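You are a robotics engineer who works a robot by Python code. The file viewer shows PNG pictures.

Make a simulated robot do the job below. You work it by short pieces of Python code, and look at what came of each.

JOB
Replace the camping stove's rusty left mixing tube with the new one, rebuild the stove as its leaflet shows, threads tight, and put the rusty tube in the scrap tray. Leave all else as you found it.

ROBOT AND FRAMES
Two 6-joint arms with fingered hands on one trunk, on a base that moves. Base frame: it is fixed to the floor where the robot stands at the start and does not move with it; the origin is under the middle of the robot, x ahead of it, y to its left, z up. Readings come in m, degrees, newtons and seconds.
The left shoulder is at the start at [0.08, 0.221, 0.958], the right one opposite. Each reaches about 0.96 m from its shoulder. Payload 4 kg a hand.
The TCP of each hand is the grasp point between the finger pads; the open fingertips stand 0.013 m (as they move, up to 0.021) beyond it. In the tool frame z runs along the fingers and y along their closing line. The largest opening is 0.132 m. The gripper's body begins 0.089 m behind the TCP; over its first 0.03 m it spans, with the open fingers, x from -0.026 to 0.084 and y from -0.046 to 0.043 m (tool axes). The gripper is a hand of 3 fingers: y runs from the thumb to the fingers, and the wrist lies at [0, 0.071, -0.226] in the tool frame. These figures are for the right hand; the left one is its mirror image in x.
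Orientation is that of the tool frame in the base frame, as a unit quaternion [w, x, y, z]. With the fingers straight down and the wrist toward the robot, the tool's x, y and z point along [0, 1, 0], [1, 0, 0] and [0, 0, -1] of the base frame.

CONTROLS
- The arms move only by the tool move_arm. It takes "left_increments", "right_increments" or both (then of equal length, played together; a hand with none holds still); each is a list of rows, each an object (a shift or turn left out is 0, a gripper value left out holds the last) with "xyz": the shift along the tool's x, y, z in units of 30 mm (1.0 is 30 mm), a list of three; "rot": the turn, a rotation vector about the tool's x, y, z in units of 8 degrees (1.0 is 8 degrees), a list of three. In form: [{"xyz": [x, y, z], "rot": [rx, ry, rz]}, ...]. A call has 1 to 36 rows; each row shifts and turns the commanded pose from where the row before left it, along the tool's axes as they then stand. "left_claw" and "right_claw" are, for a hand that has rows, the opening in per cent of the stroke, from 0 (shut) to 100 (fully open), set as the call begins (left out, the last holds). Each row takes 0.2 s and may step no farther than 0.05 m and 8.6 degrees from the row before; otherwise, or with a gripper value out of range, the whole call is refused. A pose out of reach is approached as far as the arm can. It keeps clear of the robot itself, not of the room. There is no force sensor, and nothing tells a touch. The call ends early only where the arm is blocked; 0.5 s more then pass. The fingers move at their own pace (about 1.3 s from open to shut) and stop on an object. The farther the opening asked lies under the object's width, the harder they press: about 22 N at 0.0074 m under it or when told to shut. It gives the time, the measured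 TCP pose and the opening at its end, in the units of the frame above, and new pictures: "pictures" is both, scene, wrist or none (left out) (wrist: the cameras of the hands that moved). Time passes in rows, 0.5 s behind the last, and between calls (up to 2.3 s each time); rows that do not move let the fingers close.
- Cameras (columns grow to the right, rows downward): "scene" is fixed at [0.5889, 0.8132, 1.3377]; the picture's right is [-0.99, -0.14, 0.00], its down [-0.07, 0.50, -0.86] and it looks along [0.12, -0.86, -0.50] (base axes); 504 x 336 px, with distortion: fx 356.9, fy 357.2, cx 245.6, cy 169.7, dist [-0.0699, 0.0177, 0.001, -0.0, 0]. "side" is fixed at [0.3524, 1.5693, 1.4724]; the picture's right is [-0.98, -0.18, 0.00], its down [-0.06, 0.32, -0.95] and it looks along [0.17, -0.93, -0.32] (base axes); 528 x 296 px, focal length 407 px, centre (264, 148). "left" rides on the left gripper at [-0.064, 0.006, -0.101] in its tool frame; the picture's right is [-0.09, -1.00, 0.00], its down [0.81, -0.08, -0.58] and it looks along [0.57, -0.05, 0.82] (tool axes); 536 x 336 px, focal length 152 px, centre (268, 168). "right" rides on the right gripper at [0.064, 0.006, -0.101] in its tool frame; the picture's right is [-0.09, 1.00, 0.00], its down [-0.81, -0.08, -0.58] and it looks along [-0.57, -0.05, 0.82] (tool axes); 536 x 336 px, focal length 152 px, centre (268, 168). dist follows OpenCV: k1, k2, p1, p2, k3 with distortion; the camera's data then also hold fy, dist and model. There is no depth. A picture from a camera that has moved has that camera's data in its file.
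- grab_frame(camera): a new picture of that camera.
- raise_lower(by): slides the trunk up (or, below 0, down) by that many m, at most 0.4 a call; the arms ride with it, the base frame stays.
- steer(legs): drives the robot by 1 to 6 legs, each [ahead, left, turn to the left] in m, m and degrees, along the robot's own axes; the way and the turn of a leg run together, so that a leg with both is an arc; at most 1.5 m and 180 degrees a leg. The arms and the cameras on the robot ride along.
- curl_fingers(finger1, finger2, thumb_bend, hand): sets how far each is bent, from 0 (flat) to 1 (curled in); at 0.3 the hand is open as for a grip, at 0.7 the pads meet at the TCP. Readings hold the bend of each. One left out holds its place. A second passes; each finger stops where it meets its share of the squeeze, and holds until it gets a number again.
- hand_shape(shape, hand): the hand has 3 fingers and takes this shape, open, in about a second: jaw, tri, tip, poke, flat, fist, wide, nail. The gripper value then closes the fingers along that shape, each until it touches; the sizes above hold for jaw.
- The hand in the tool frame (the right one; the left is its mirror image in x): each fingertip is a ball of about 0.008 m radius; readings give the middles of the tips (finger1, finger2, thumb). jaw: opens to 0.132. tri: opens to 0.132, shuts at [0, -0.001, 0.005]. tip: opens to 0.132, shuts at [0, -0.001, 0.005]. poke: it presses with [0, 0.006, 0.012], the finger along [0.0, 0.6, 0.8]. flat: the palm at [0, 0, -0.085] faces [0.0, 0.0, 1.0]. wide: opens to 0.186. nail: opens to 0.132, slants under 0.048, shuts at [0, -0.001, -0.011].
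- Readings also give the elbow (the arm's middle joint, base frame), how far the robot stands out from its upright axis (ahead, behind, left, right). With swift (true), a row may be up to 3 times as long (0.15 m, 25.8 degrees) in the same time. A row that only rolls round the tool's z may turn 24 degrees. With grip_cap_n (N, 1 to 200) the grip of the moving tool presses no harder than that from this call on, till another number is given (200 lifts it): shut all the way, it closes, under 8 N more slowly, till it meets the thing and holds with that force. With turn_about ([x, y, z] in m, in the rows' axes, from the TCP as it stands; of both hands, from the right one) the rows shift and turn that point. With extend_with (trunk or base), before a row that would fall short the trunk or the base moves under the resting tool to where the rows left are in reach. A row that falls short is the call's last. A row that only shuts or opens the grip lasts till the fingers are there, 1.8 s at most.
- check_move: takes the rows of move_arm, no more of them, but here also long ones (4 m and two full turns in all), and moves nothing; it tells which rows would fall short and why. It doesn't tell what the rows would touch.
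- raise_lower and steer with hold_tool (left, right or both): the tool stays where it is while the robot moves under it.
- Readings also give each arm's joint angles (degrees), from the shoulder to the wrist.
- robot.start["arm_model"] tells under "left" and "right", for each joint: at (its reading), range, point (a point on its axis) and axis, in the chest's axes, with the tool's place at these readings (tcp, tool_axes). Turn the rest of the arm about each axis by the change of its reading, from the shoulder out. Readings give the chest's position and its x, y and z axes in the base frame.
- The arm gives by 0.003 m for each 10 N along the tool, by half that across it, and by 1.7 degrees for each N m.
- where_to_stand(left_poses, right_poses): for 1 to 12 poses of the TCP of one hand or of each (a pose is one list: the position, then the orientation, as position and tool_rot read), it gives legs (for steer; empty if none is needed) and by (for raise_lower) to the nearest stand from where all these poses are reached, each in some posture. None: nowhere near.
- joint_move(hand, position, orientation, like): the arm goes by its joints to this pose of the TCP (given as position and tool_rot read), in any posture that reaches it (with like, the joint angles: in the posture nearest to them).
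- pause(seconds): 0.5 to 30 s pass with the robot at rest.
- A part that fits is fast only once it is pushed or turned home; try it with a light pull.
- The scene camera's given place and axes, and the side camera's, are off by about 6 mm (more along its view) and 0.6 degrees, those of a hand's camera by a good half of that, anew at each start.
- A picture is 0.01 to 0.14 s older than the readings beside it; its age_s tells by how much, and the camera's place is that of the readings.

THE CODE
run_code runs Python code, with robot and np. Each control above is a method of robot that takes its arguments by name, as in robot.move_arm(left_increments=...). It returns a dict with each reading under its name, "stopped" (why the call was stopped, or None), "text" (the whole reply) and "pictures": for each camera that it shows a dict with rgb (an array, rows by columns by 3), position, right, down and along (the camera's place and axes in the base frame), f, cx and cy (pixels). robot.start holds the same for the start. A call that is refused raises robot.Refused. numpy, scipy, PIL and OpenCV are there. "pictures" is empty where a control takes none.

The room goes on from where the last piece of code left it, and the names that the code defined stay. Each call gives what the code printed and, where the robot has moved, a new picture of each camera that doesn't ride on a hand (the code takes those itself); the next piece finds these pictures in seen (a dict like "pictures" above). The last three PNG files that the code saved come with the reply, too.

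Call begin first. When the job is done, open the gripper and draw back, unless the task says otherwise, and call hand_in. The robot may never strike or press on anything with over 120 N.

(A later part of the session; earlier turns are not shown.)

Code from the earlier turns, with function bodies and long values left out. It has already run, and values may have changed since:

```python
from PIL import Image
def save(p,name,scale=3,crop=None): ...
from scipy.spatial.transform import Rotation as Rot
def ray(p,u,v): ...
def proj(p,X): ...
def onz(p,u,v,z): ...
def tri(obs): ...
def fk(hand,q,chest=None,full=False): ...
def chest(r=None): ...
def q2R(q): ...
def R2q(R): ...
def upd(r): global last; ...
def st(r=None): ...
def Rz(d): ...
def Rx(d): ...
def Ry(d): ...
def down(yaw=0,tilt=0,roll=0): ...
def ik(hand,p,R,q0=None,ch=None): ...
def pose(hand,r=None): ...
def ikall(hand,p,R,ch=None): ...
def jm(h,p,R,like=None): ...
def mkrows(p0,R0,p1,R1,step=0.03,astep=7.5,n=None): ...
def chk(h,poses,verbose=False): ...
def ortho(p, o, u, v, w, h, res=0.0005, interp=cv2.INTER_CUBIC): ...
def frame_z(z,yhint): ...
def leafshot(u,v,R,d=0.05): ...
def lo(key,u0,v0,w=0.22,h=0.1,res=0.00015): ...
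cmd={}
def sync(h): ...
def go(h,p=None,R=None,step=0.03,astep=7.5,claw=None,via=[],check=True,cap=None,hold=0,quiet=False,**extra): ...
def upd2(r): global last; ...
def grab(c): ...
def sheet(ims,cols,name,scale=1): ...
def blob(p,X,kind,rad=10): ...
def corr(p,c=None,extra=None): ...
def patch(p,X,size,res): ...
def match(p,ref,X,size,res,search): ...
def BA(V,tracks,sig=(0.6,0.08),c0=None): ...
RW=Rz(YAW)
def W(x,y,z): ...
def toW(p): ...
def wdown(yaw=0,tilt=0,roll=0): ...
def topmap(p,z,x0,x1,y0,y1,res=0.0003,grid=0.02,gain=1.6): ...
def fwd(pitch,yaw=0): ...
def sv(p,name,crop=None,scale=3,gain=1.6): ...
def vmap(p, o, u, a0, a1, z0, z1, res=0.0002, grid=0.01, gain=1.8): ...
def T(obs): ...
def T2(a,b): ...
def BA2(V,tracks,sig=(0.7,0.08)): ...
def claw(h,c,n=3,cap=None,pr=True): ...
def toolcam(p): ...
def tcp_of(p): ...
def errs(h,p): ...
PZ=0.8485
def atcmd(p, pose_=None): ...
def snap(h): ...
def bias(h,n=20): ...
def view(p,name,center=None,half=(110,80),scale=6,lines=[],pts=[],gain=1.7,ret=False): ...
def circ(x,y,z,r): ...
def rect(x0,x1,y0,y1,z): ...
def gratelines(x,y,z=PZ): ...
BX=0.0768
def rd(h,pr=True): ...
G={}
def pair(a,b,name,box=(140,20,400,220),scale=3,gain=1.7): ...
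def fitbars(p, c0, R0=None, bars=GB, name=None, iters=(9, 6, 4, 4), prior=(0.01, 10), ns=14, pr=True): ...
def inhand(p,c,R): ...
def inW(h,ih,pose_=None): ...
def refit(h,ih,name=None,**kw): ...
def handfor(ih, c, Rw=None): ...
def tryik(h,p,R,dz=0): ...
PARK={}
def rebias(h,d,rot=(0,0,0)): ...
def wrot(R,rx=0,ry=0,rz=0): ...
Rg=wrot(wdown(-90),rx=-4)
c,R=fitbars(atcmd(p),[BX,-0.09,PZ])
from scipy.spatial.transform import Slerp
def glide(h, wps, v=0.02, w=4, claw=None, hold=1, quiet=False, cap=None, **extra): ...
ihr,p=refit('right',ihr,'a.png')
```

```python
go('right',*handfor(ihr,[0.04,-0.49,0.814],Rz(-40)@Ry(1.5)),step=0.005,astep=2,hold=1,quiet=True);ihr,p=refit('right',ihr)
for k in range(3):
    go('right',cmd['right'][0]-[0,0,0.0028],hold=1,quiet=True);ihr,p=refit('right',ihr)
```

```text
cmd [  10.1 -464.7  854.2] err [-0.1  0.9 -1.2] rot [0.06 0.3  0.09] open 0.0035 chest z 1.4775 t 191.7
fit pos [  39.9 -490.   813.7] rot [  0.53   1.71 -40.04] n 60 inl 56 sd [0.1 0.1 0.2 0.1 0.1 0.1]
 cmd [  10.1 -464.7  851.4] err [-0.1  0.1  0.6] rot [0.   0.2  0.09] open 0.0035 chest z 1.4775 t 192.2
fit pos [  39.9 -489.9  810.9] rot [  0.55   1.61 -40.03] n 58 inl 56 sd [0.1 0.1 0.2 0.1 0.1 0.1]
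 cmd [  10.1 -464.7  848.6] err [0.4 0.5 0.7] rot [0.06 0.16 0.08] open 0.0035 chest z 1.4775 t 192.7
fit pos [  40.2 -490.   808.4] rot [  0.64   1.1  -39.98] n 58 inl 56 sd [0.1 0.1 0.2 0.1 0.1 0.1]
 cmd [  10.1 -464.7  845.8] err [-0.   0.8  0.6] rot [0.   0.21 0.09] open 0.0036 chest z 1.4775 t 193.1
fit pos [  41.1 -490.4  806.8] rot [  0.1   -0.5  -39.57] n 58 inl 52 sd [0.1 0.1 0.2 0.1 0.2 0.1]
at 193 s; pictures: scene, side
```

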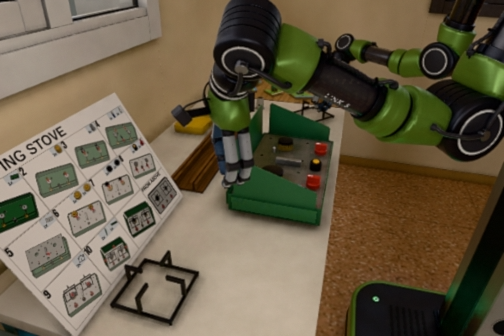

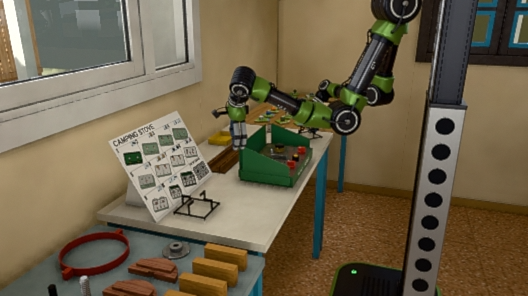

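```python
claw('right',16)
go('right',cmd['right'][0]+[0,0,0.04],step=0.01,hold=1,quiet=True);p=rd('right')
PARK['grateR']=fitbars(atcmd(p),[0.041,-0.49,0.807],Rz(-39.6))
glide('right',[(W(0.03,-0.40,1.03),wdown(-135))])
glide('left',[(W(0.03,0.09,1.02),wdown(100)),(W(0.02,0.09,0.94),wdown(90))],claw=100,hold=2);H=[rd('left')]
glide('left',[(W(0.02,0.0,0.94),wdown(90))],hold=2);H.append(rd('left'))
glide('left',[(W(0.02,-0.08,0.94),wdown(90))],hold=2);H.append(rd('left'))
for nm,p in zip('abc',H): Image.fromarray(topmap(p,PZ,-0.07,0.17,-0.2,0.2,0.00027)).save(nm+'.png')
```

```text
right claw 16 open 0.0208 tips [[11.9, 18.5, 4.9], [-12.6, 17.9, 5.3], [0.1, -18.8, 3.8]] bend [0.64, 0.64, 0.63] t 194.7
 cmd [  10.1 -464.7  885.8] err [-0.2  0.5 -0.4] rot [-0.1   0.32  0.07] open 0.0208 chest z 1.4775 t 196.0
fit pos [  41.1 -491.3  807.6] rot [  0.23  -0.26 -39.57] n 66 inl 60 sd [0.1 0.1 0.2 0.2 0.2 0.1]
right at [ 0.507  -0.4417  1.0282] err mm [ 1.2  1.5 -1.8] rot err [ 0.3 -0.  -0. ] open 0.0208 t 198.8
left at [0.565  0.0437 0.9427] err mm [-1.1  0.6  2.7] rot err [ 0.2  0.1 -0.1] open 0.1319 t 204.1
 cmd [ 20.  90. 940.] err [-1.1  0.9  2.4] rot [ 0.21  0.14 -0.07] open 0.1319 chest z 1.4775 t 204.1
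left at [ 0.5524 -0.0458  0.9413] err mm [-0.8  0.1  1.3] rot err [ 0.2  0.1 -0.1] open 0.1319 t 206.2
 cmd [ 20.  -0. 940.] err [-1.4  0.   1.5] rot [ 0.23  0.18 -0.07] open 0.1319 chest z 1.4773 t 206.2
left at [ 0.5397 -0.1255  0.9417] err mm [-2.  -0.4  1.7] rot err [ 0.2  0.1 -0.1] open 0.1319 t 208.1
 cmd [ 20. -80. 940.] err [-1.9 -0.5  1.7] rot [ 0.29  0.12 -0.09] open 0.1319 chest z 1.4773 t 208.1
at 208 s; pictures: scene, side, a.png, b.png, c.png
```

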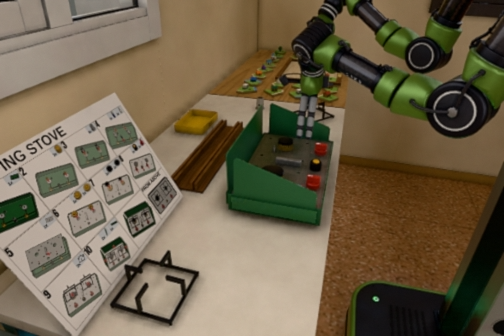

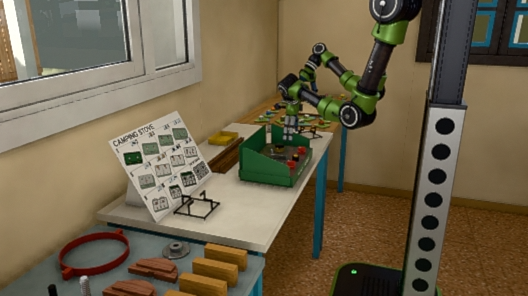

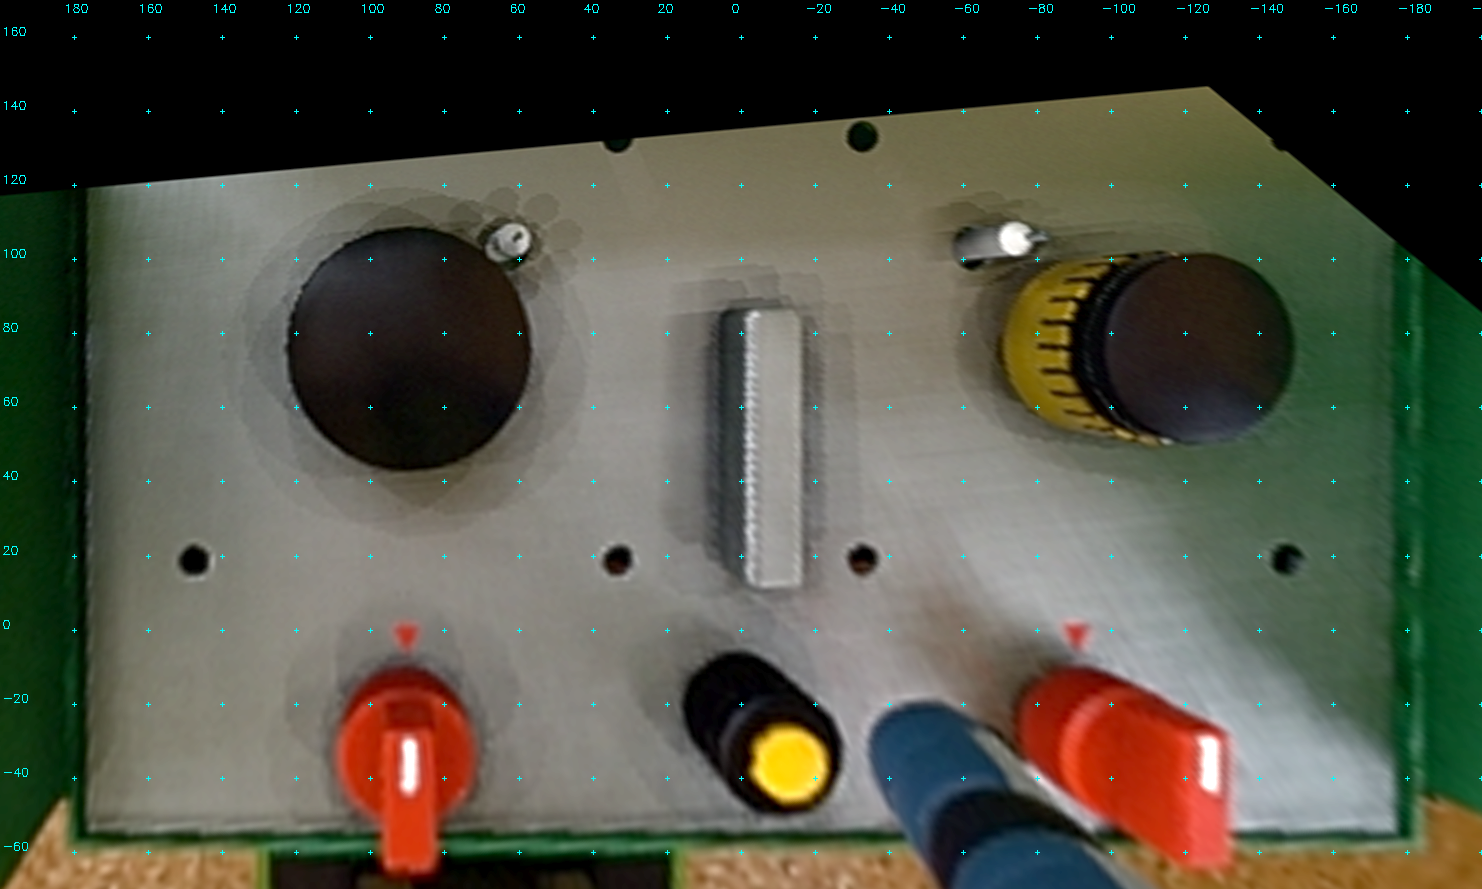

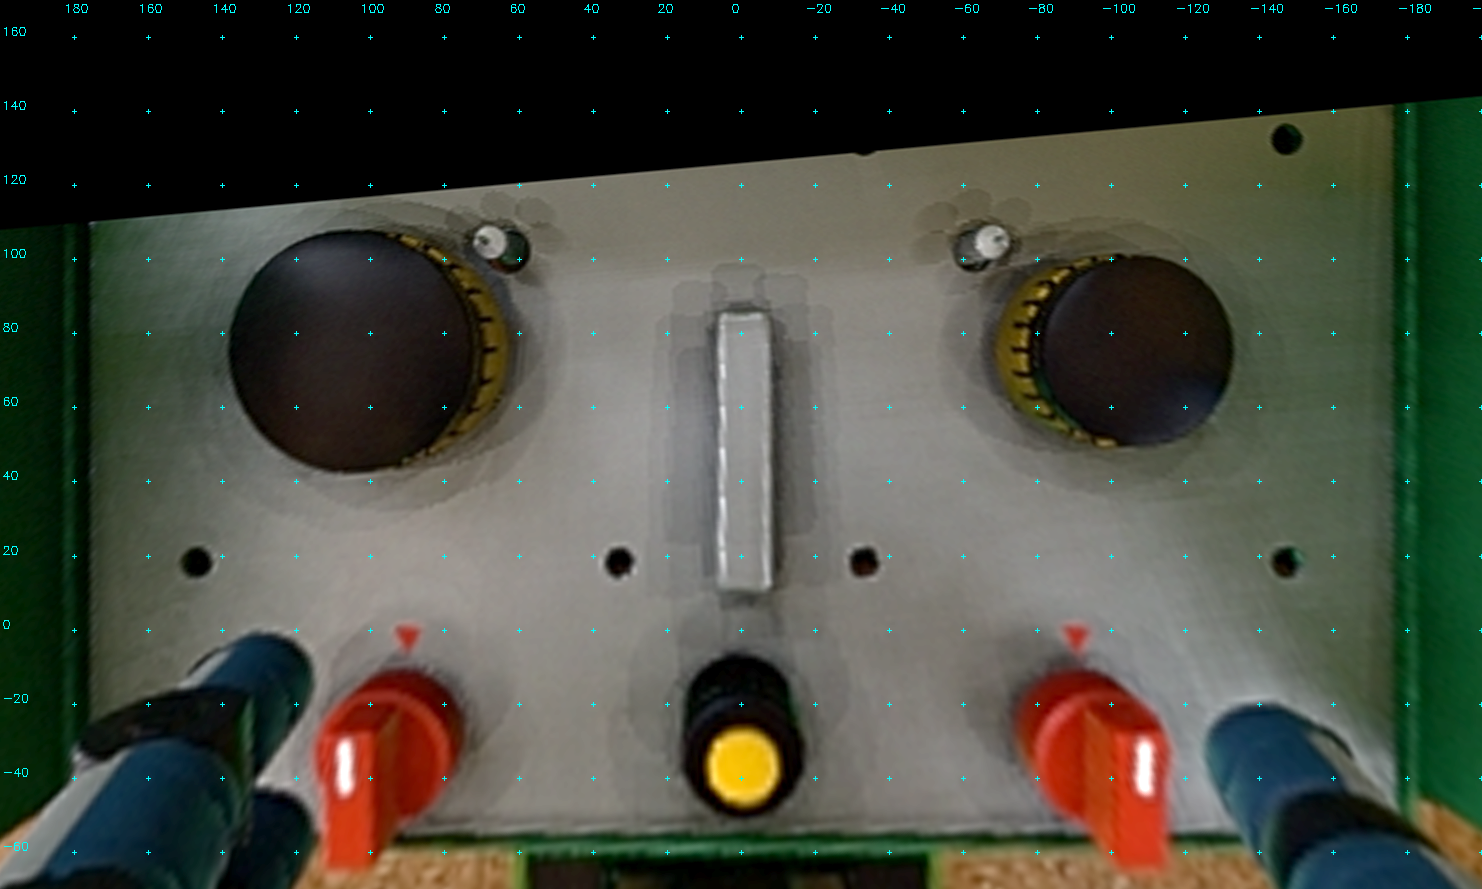

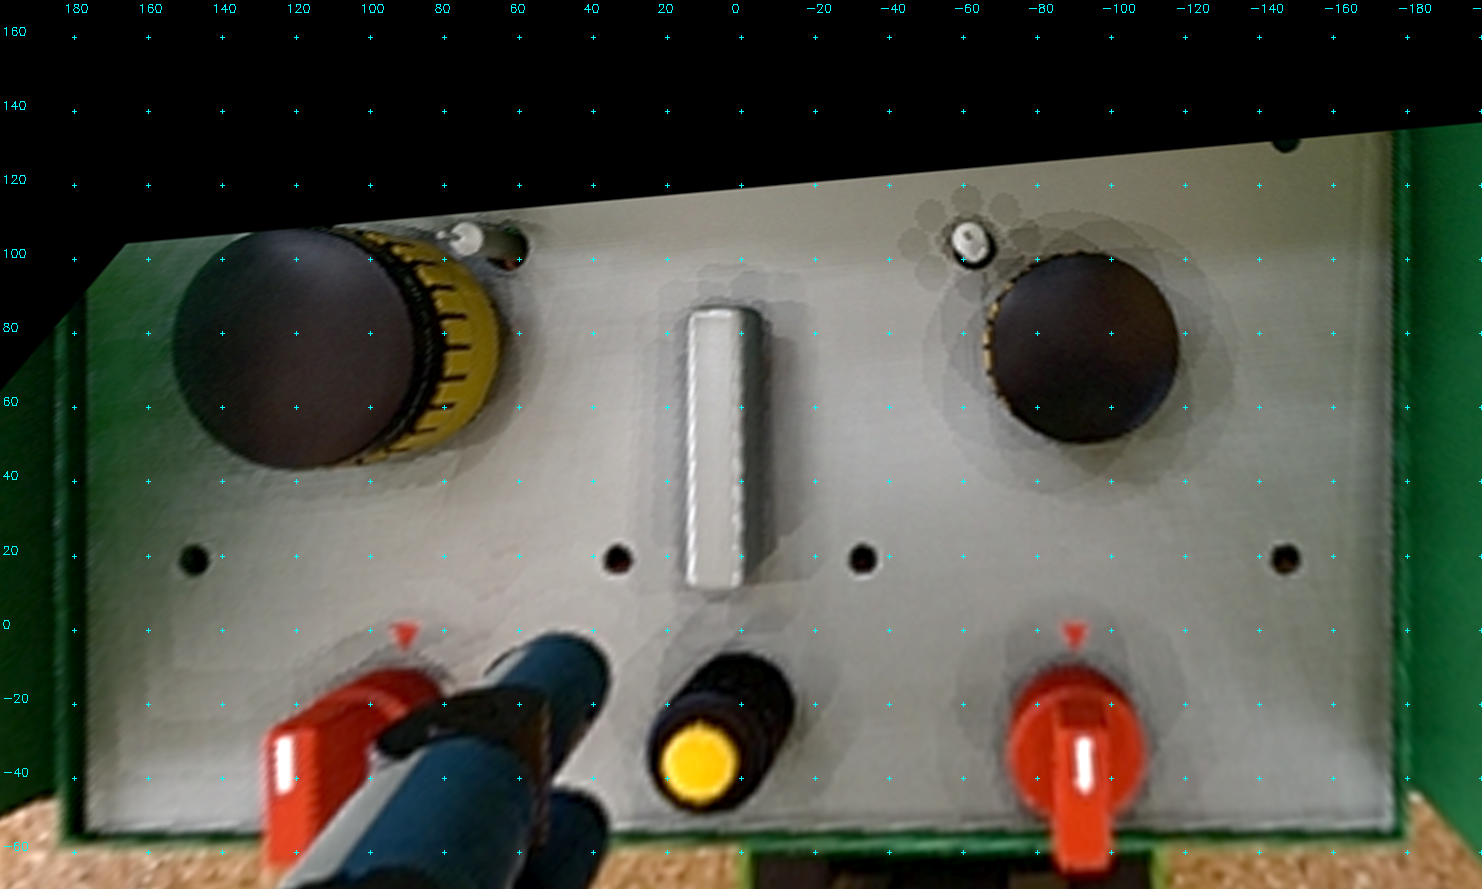

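```python
KX=-0.0262
def knoblines(x,y,z=PZ): return [circ(x,y,z+0.0115,0.017),rect(x-.017,x+.017,y-.005,y+.005,z+0.031)]
Rk=wrot(wdown(90),rx=3)
glide('left',[(W(KX,0.09,0.93),Rk)],claw=24,hold=1)
go('left',W(KX,0.09,0.895),step=0.008,hold=2,quiet=True);p=rd('left')
view(p,'a.png',W(KX,0.09,0.87),(70,55),10,knoblines(KX,0.09))
go('left',W(KX,0.09,0.875),step=0.004,hold=2,quiet=True);p=rd('left')
view(p,'b.png',W(KX,0.09,0.87),(70,55),10,knoblines(KX,0.09))
```

```text
left at [0.5181 0.0509 0.932 ] err mm [-2.3  1.1  2. ] rot err [-0.   0.1 -0.1] open 0.0303 t 211.0
 cmd [-26.2  90.  895. ] err [-1.3  0.5  2.2] rot [ 0.13  0.1  -0.16] open 0.0306 chest z 1.4773 t 212.4
a.png crop 203 91 scale 10
 cmd [-26.2  90.  875. ] err [-0.8  0.   2.3] rot [ 0.09  0.04 -0.21] open 0.0306 chest z 1.4773 t 213.9
b.png crop 200 101 scale 10
at 214 s; pictures: scene, side, a.png, b.png
```

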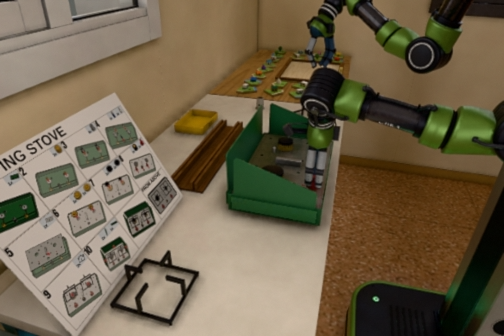

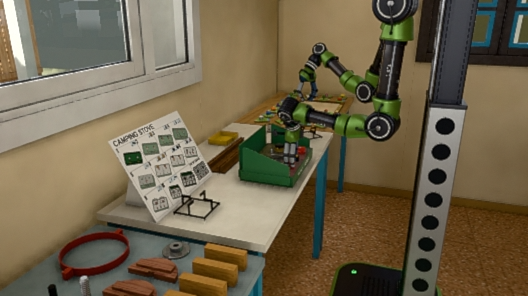

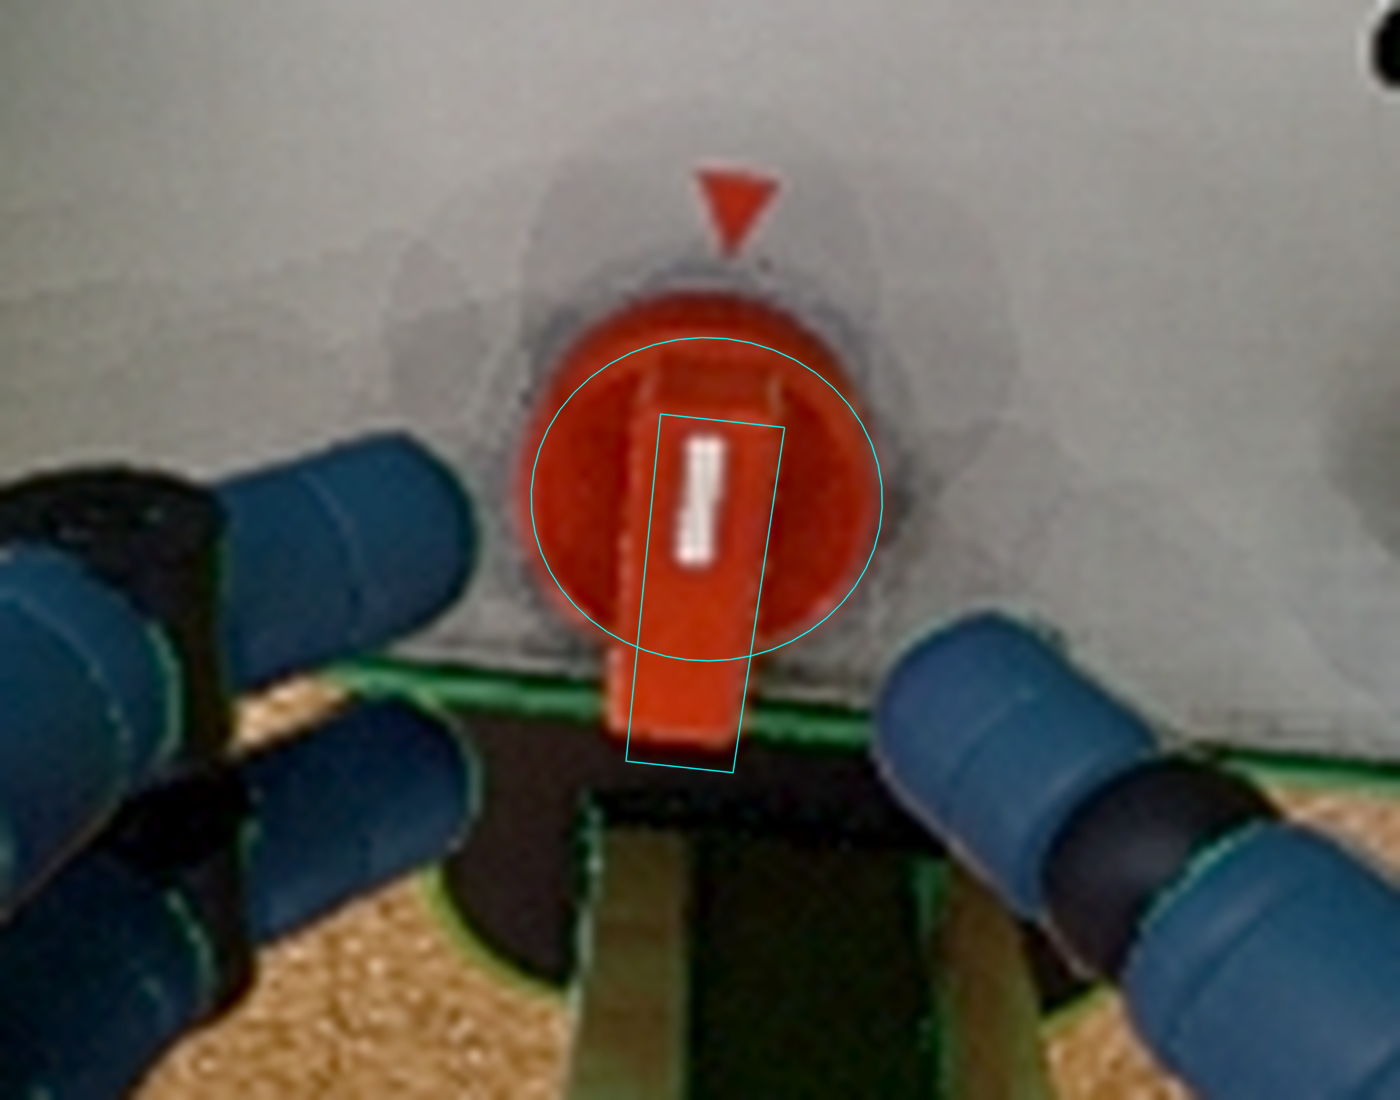

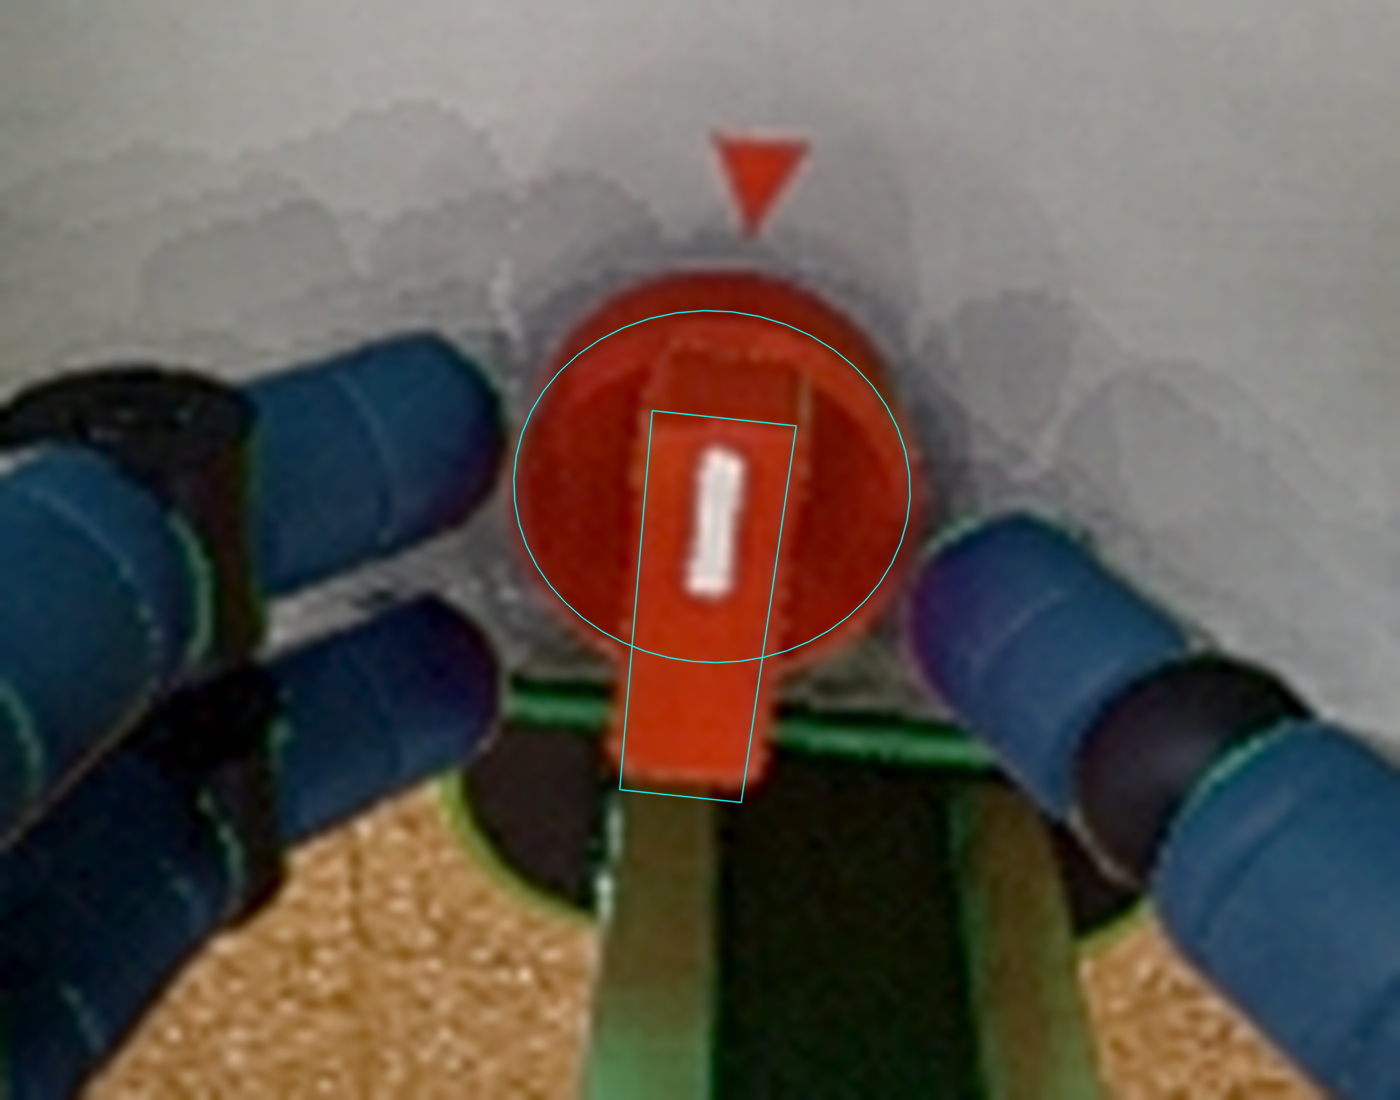

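```python
go('left',W(-0.025,0.09,0.8735),hold=1,quiet=True);G['knobL_open']=rd('left')
claw('left',0,4);G['knobL0']=rd('left')
for z in (0.877,0.880,0.883):
    go('left',W(-0.025,0.09,z),step=0.002,hold=1,quiet=True);p=rd('left');print((p['tips']*1000).round(1).tolist())
pair(G['knobL0'],p,'a.png',(200,90,340,210),5.5)
```

```text
cmd [-25.   90.  873.5] err [-1.3  0.7  2.2] rot [ 0.1  -0.   -0.22] open 0.0306 chest z 1.4773 t 214.5
left claw 0 open 0.0172 tips [[-11.8, 14.7, 5.5], [12.5, 12.9, 6.0], [0.8, -17.2, 2.3]] bend [0.66, 0.67, 0.63] t 216.8
 cmd [-25.   90.  873.5] err [-1.7  0.9  2.6] rot [-0.02  0.05 -0.19] open 0.0172 chest z 1.4781 t 216.8
 cmd [-25.  90. 877.] err [-1.7  0.8 -0.9] rot [ 0.16  0.14 -0.19] open 0.0169 chest z 1.4778 t 218.0
[[-11.8, 14.7, 5.5], [11.7, 14.4, 5.8], [0.8, -17.2, 2.3]]
 cmd [-25.  90. 880.] err [-1.5  1.   0.6] rot [ 0.18  0.06 -0.16] open 0.017 chest z 1.4773 t 218.9
[[-11.8, 14.7, 5.5], [11.4, 12.5, 5.6], [0.8, -17.2, 2.3]]
 cmd [-25.  90. 883.] err [-0.4  0.3  0. ] rot [ 0.2   0.06 -0.16] open 0.017 chest z 1.4772 t 219.7
[[-11.8, 14.7, 5.5], [11.4, 12.5, 5.6], [0.8, -17.2, 2.3]]
at 220 s; pictures: scene, side, a.png
```

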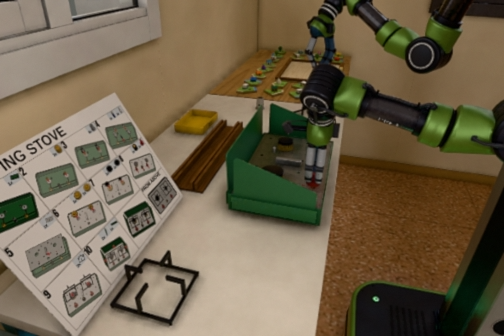

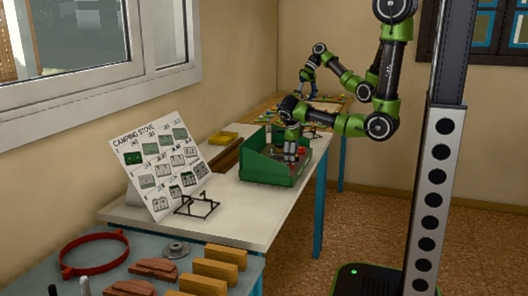

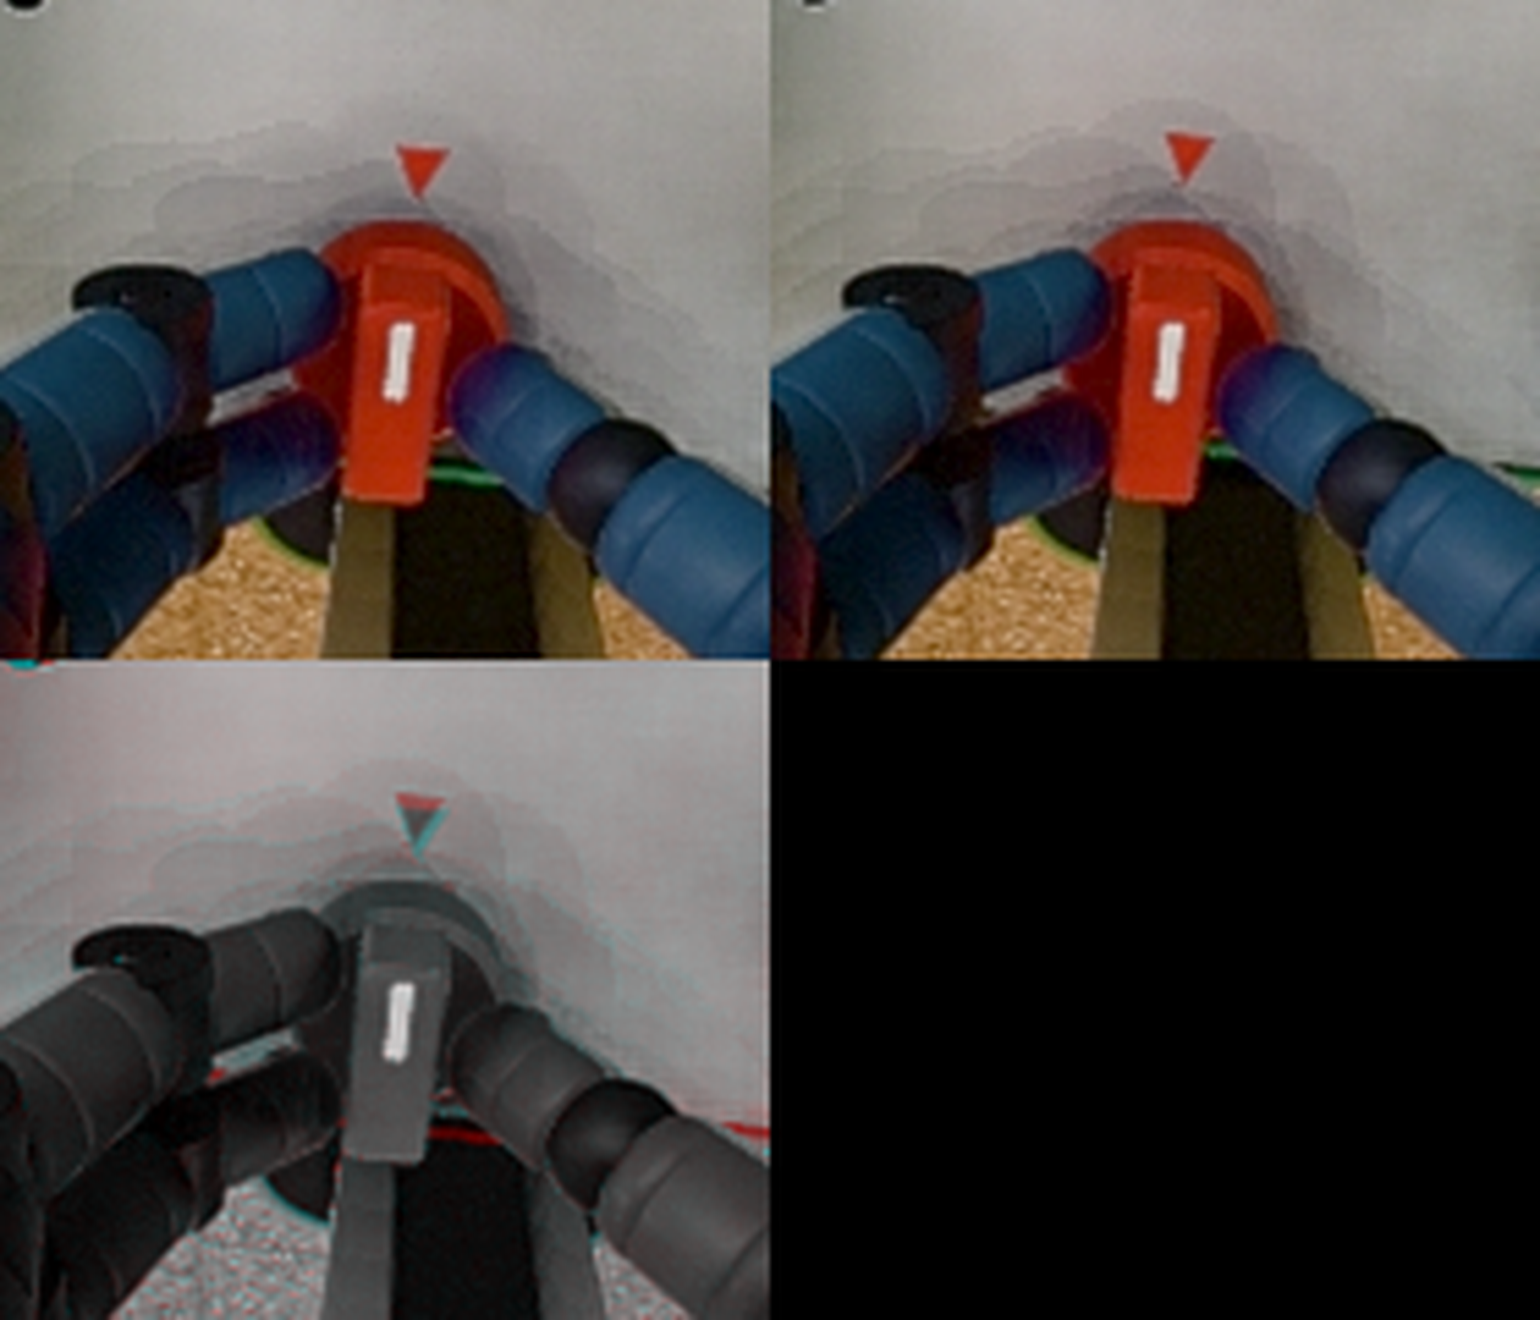

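```python
KS=[]
for z in (0.887,0.891,0.896,0.91,0.93):
    go('left',W(-0.025,0.09,z),step=0.003,hold=1,quiet=True);p=rd('left');print((p['tips']*1000).round(1).tolist());KS.append(p)
pair(G['knobL0'],p,'a.png',(200,90,340,210),5.5)
sv(grab('scene'),'b.png',(260,120,360,220),10,1.3)
```

```text
cmd [-25.  90. 887.] err [-0.5  0.9  1.8] rot [ 0.22  0.06 -0.17] open 0.017 chest z 1.4775 t 220.5
[[-11.8, 14.7, 5.5], [11.4, 12.5, 5.6], [0.8, -17.2, 2.3]]
 cmd [-25.  90. 891.] err [-1.1  0.8  2. ] rot [ 0.16  0.11 -0.17] open 0.017 chest z 1.4775 t 221.2
[[-11.8, 14.7, 5.5], [11.4, 12.5, 5.6], [0.8, -17.2, 2.3]]
 cmd [-25.  90. 896.] err [-1.3  0.5  1.5] rot [ 0.09  0.11 -0.09] open 0.017 chest z 1.4775 t 222.1
[[-11.8, 14.7, 5.5], [11.4, 12.5, 5.6], [0.8, -17.2, 2.3]]
 cmd [-25.  90. 910.] err [ 0.  -0.1  1.3] rot [ 0.24  0.06 -0.21] open 0.017 chest z 1.4775 t 223.5
[[-11.8, 14.7, 5.5], [11.4, 12.5, 5.6], [0.8, -17.2, 2.3]]
 cmd [-25.  90. 930.] err [-1.2 -0.9  1.3] rot [ 0.14  0.12 -0.16] open 0.017 chest z 1.4775 t 225.3
[[-12.3, 14.0, 4.9], [11.4, 12.5, 5.6], [0.8, -17.2, 2.3]]
at 225 s; pictures: scene, side, a.png, b.png
```

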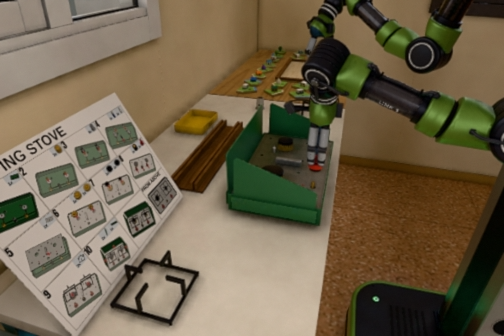

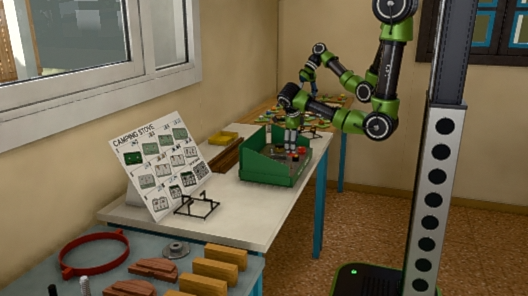

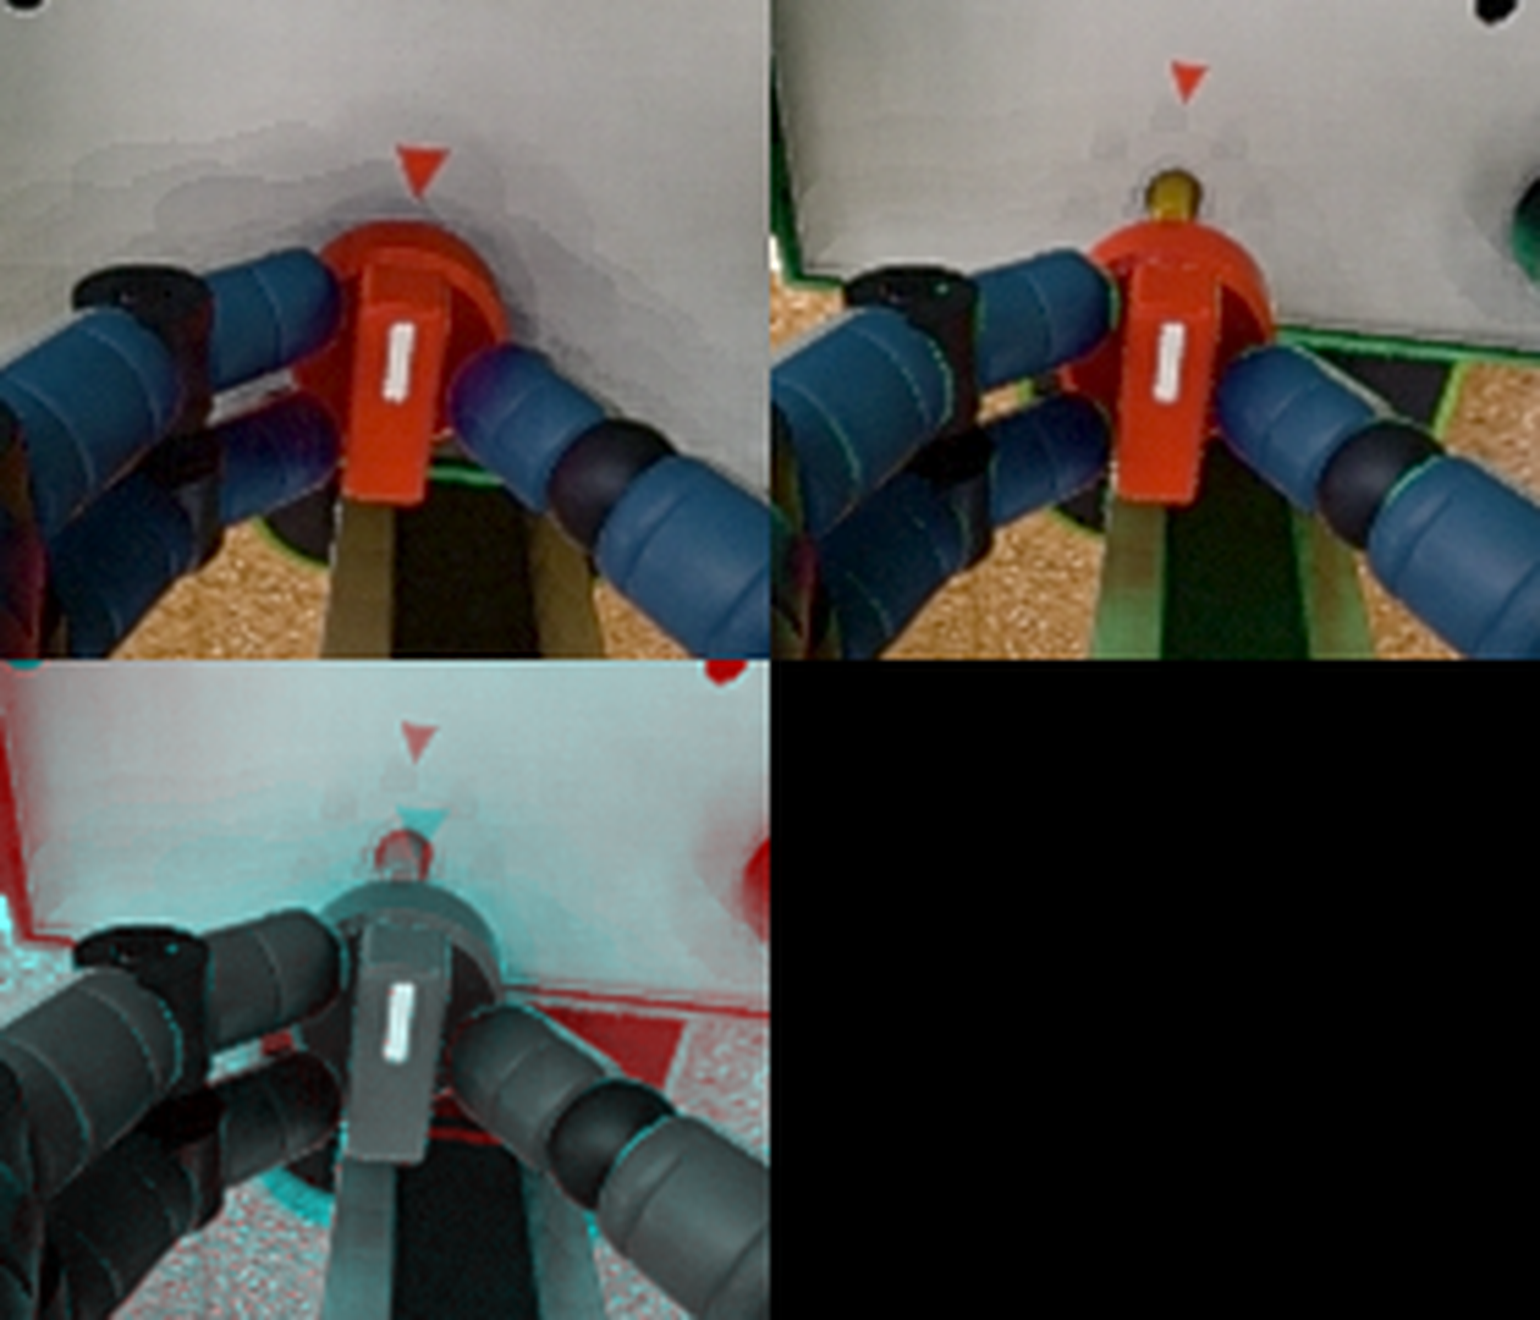

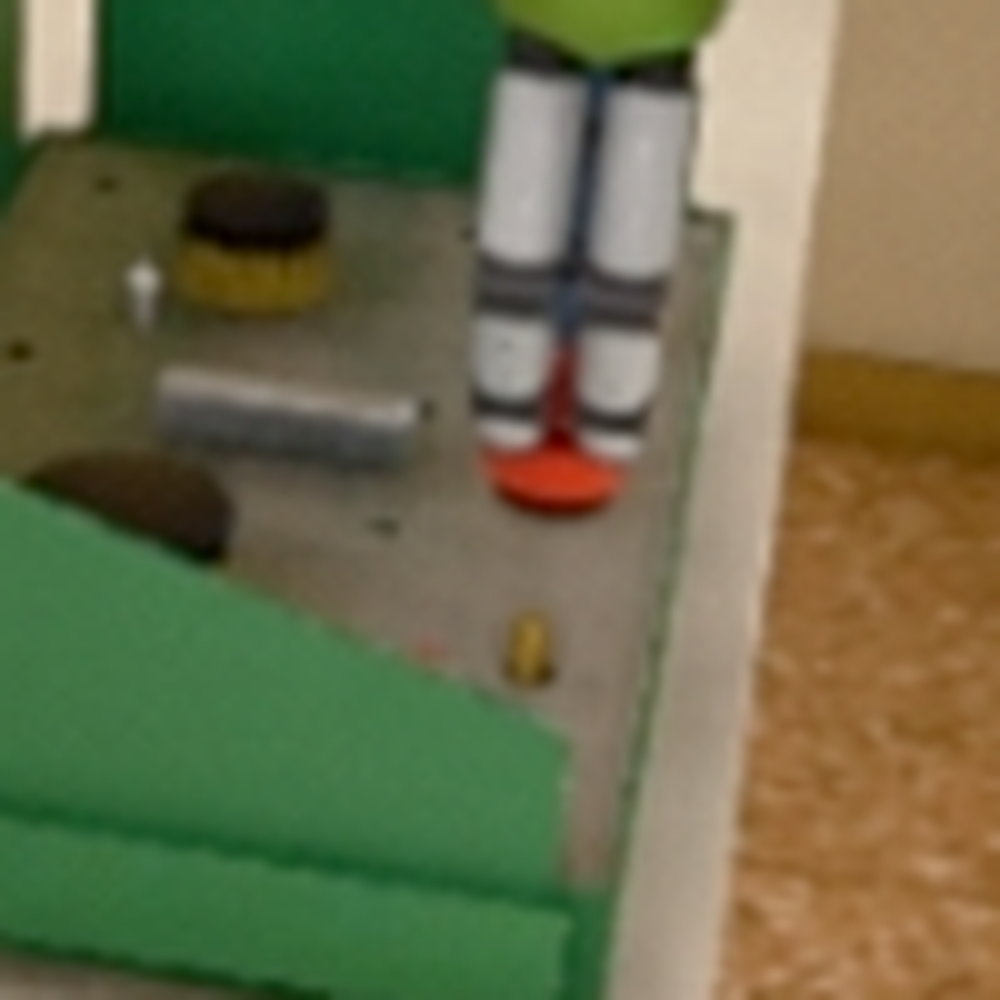

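```python
def lower(h,z_to,dz=0.0015,lag=2.2,base=None,pr=True):
    es=[];p0=toW(cmd[h][0]);z=p0[2]
    while z>z_to+1e-6:
        z=max(z-dz,z_to);go(h,W(p0[0],p0[1],z),hold=1,quiet=True,check=False);p=rd(h,pr);es.append(bias(h,1)[0][2])
        b=base if base is not None else (np.mean(es[:3]) if len(es)>3 else None)
        if b is not None and es[-1]-b>lag: print(' contact; actual z',round(z+es[-1]/1000,4));return z+es[-1]/1000,p
    return None,p
glide('left',[(W(-0.02,0.1,0.99),None),(W(0.1,0.26,1.0),wrot(Rk,rz=12)),(W(0.17,0.27,0.9),wrot(Rk,rz=12)),(W(0.17,0.27,0.835),None)],v=0.025)
zc,p=lower('left',0.820)
pair(G['knobL0'],p,'a.png',(200,90,340,210),5.5)
```

```text
left at [0.7382 0.1995 0.8361] err mm [-2.1 -0.3  1.1] rot err [-0.   0.  -0.3] open 0.0171 t 229.9
 cmd [170.  270.  833.5] err [-0.8 -0.5  0.5] rot [ 0.    0.05 -0.27] open 0.0171 chest z 1.4785 t 230.5
 cmd [170. 270. 832.] err [0.4 1.2 1.3] rot [ 0.01  0.05 -0.26] open 0.0171 chest z 1.4785 t 231.0
 cmd [170.  270.  830.5] err [0.  0.2 1. ] rot [-0.    0.02 -0.3 ] open 0.0171 chest z 1.4785 t 231.6
 cmd [170. 270. 829.] err [-0.1 -0.2  0.2] rot [ 0.02  0.04 -0.29] open 0.0171 chest z 1.4785 t 232.4
 cmd [170.  270.  827.5] err [-1.1 -0.1  0.1] rot [-0.01  0.06 -0.28] open 0.0171 chest z 1.4785 t 233.2
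 cmd [170. 270. 826.] err [-1.1 -0.2  0.2] rot [ 0.05  0.01 -0.27] open 0.0171 chest z 1.4785 t 233.8
 cmd [170.  270.  824.5] err [ 0.1 -0.2  1.6] rot [-0.02 -0.02 -0.2 ] open 0.0171 chest z 1.4785 t 234.3
 cmd [170. 270. 823.] err [-0.1 -0.2  1.9] rot [ 0.01  0.07 -0.29] open 0.0171 chest z 1.4785 t 235.0
 cmd [170.  270.  821.5] err [ 0.1 -0.3  2.9] rot [ 0.    0.06 -0.22] open 0.0174 chest z 1.4786 t 235.4
 cmd [170. 270. 820.] err [-0.7  0.3  3.3] rot [-0.06 -0.02 -0.27] open 0.0175 chest z 1.4786 t 235.9
 contact; actual z 0.8233
at 236 s; pictures: scene, side, a.png
```

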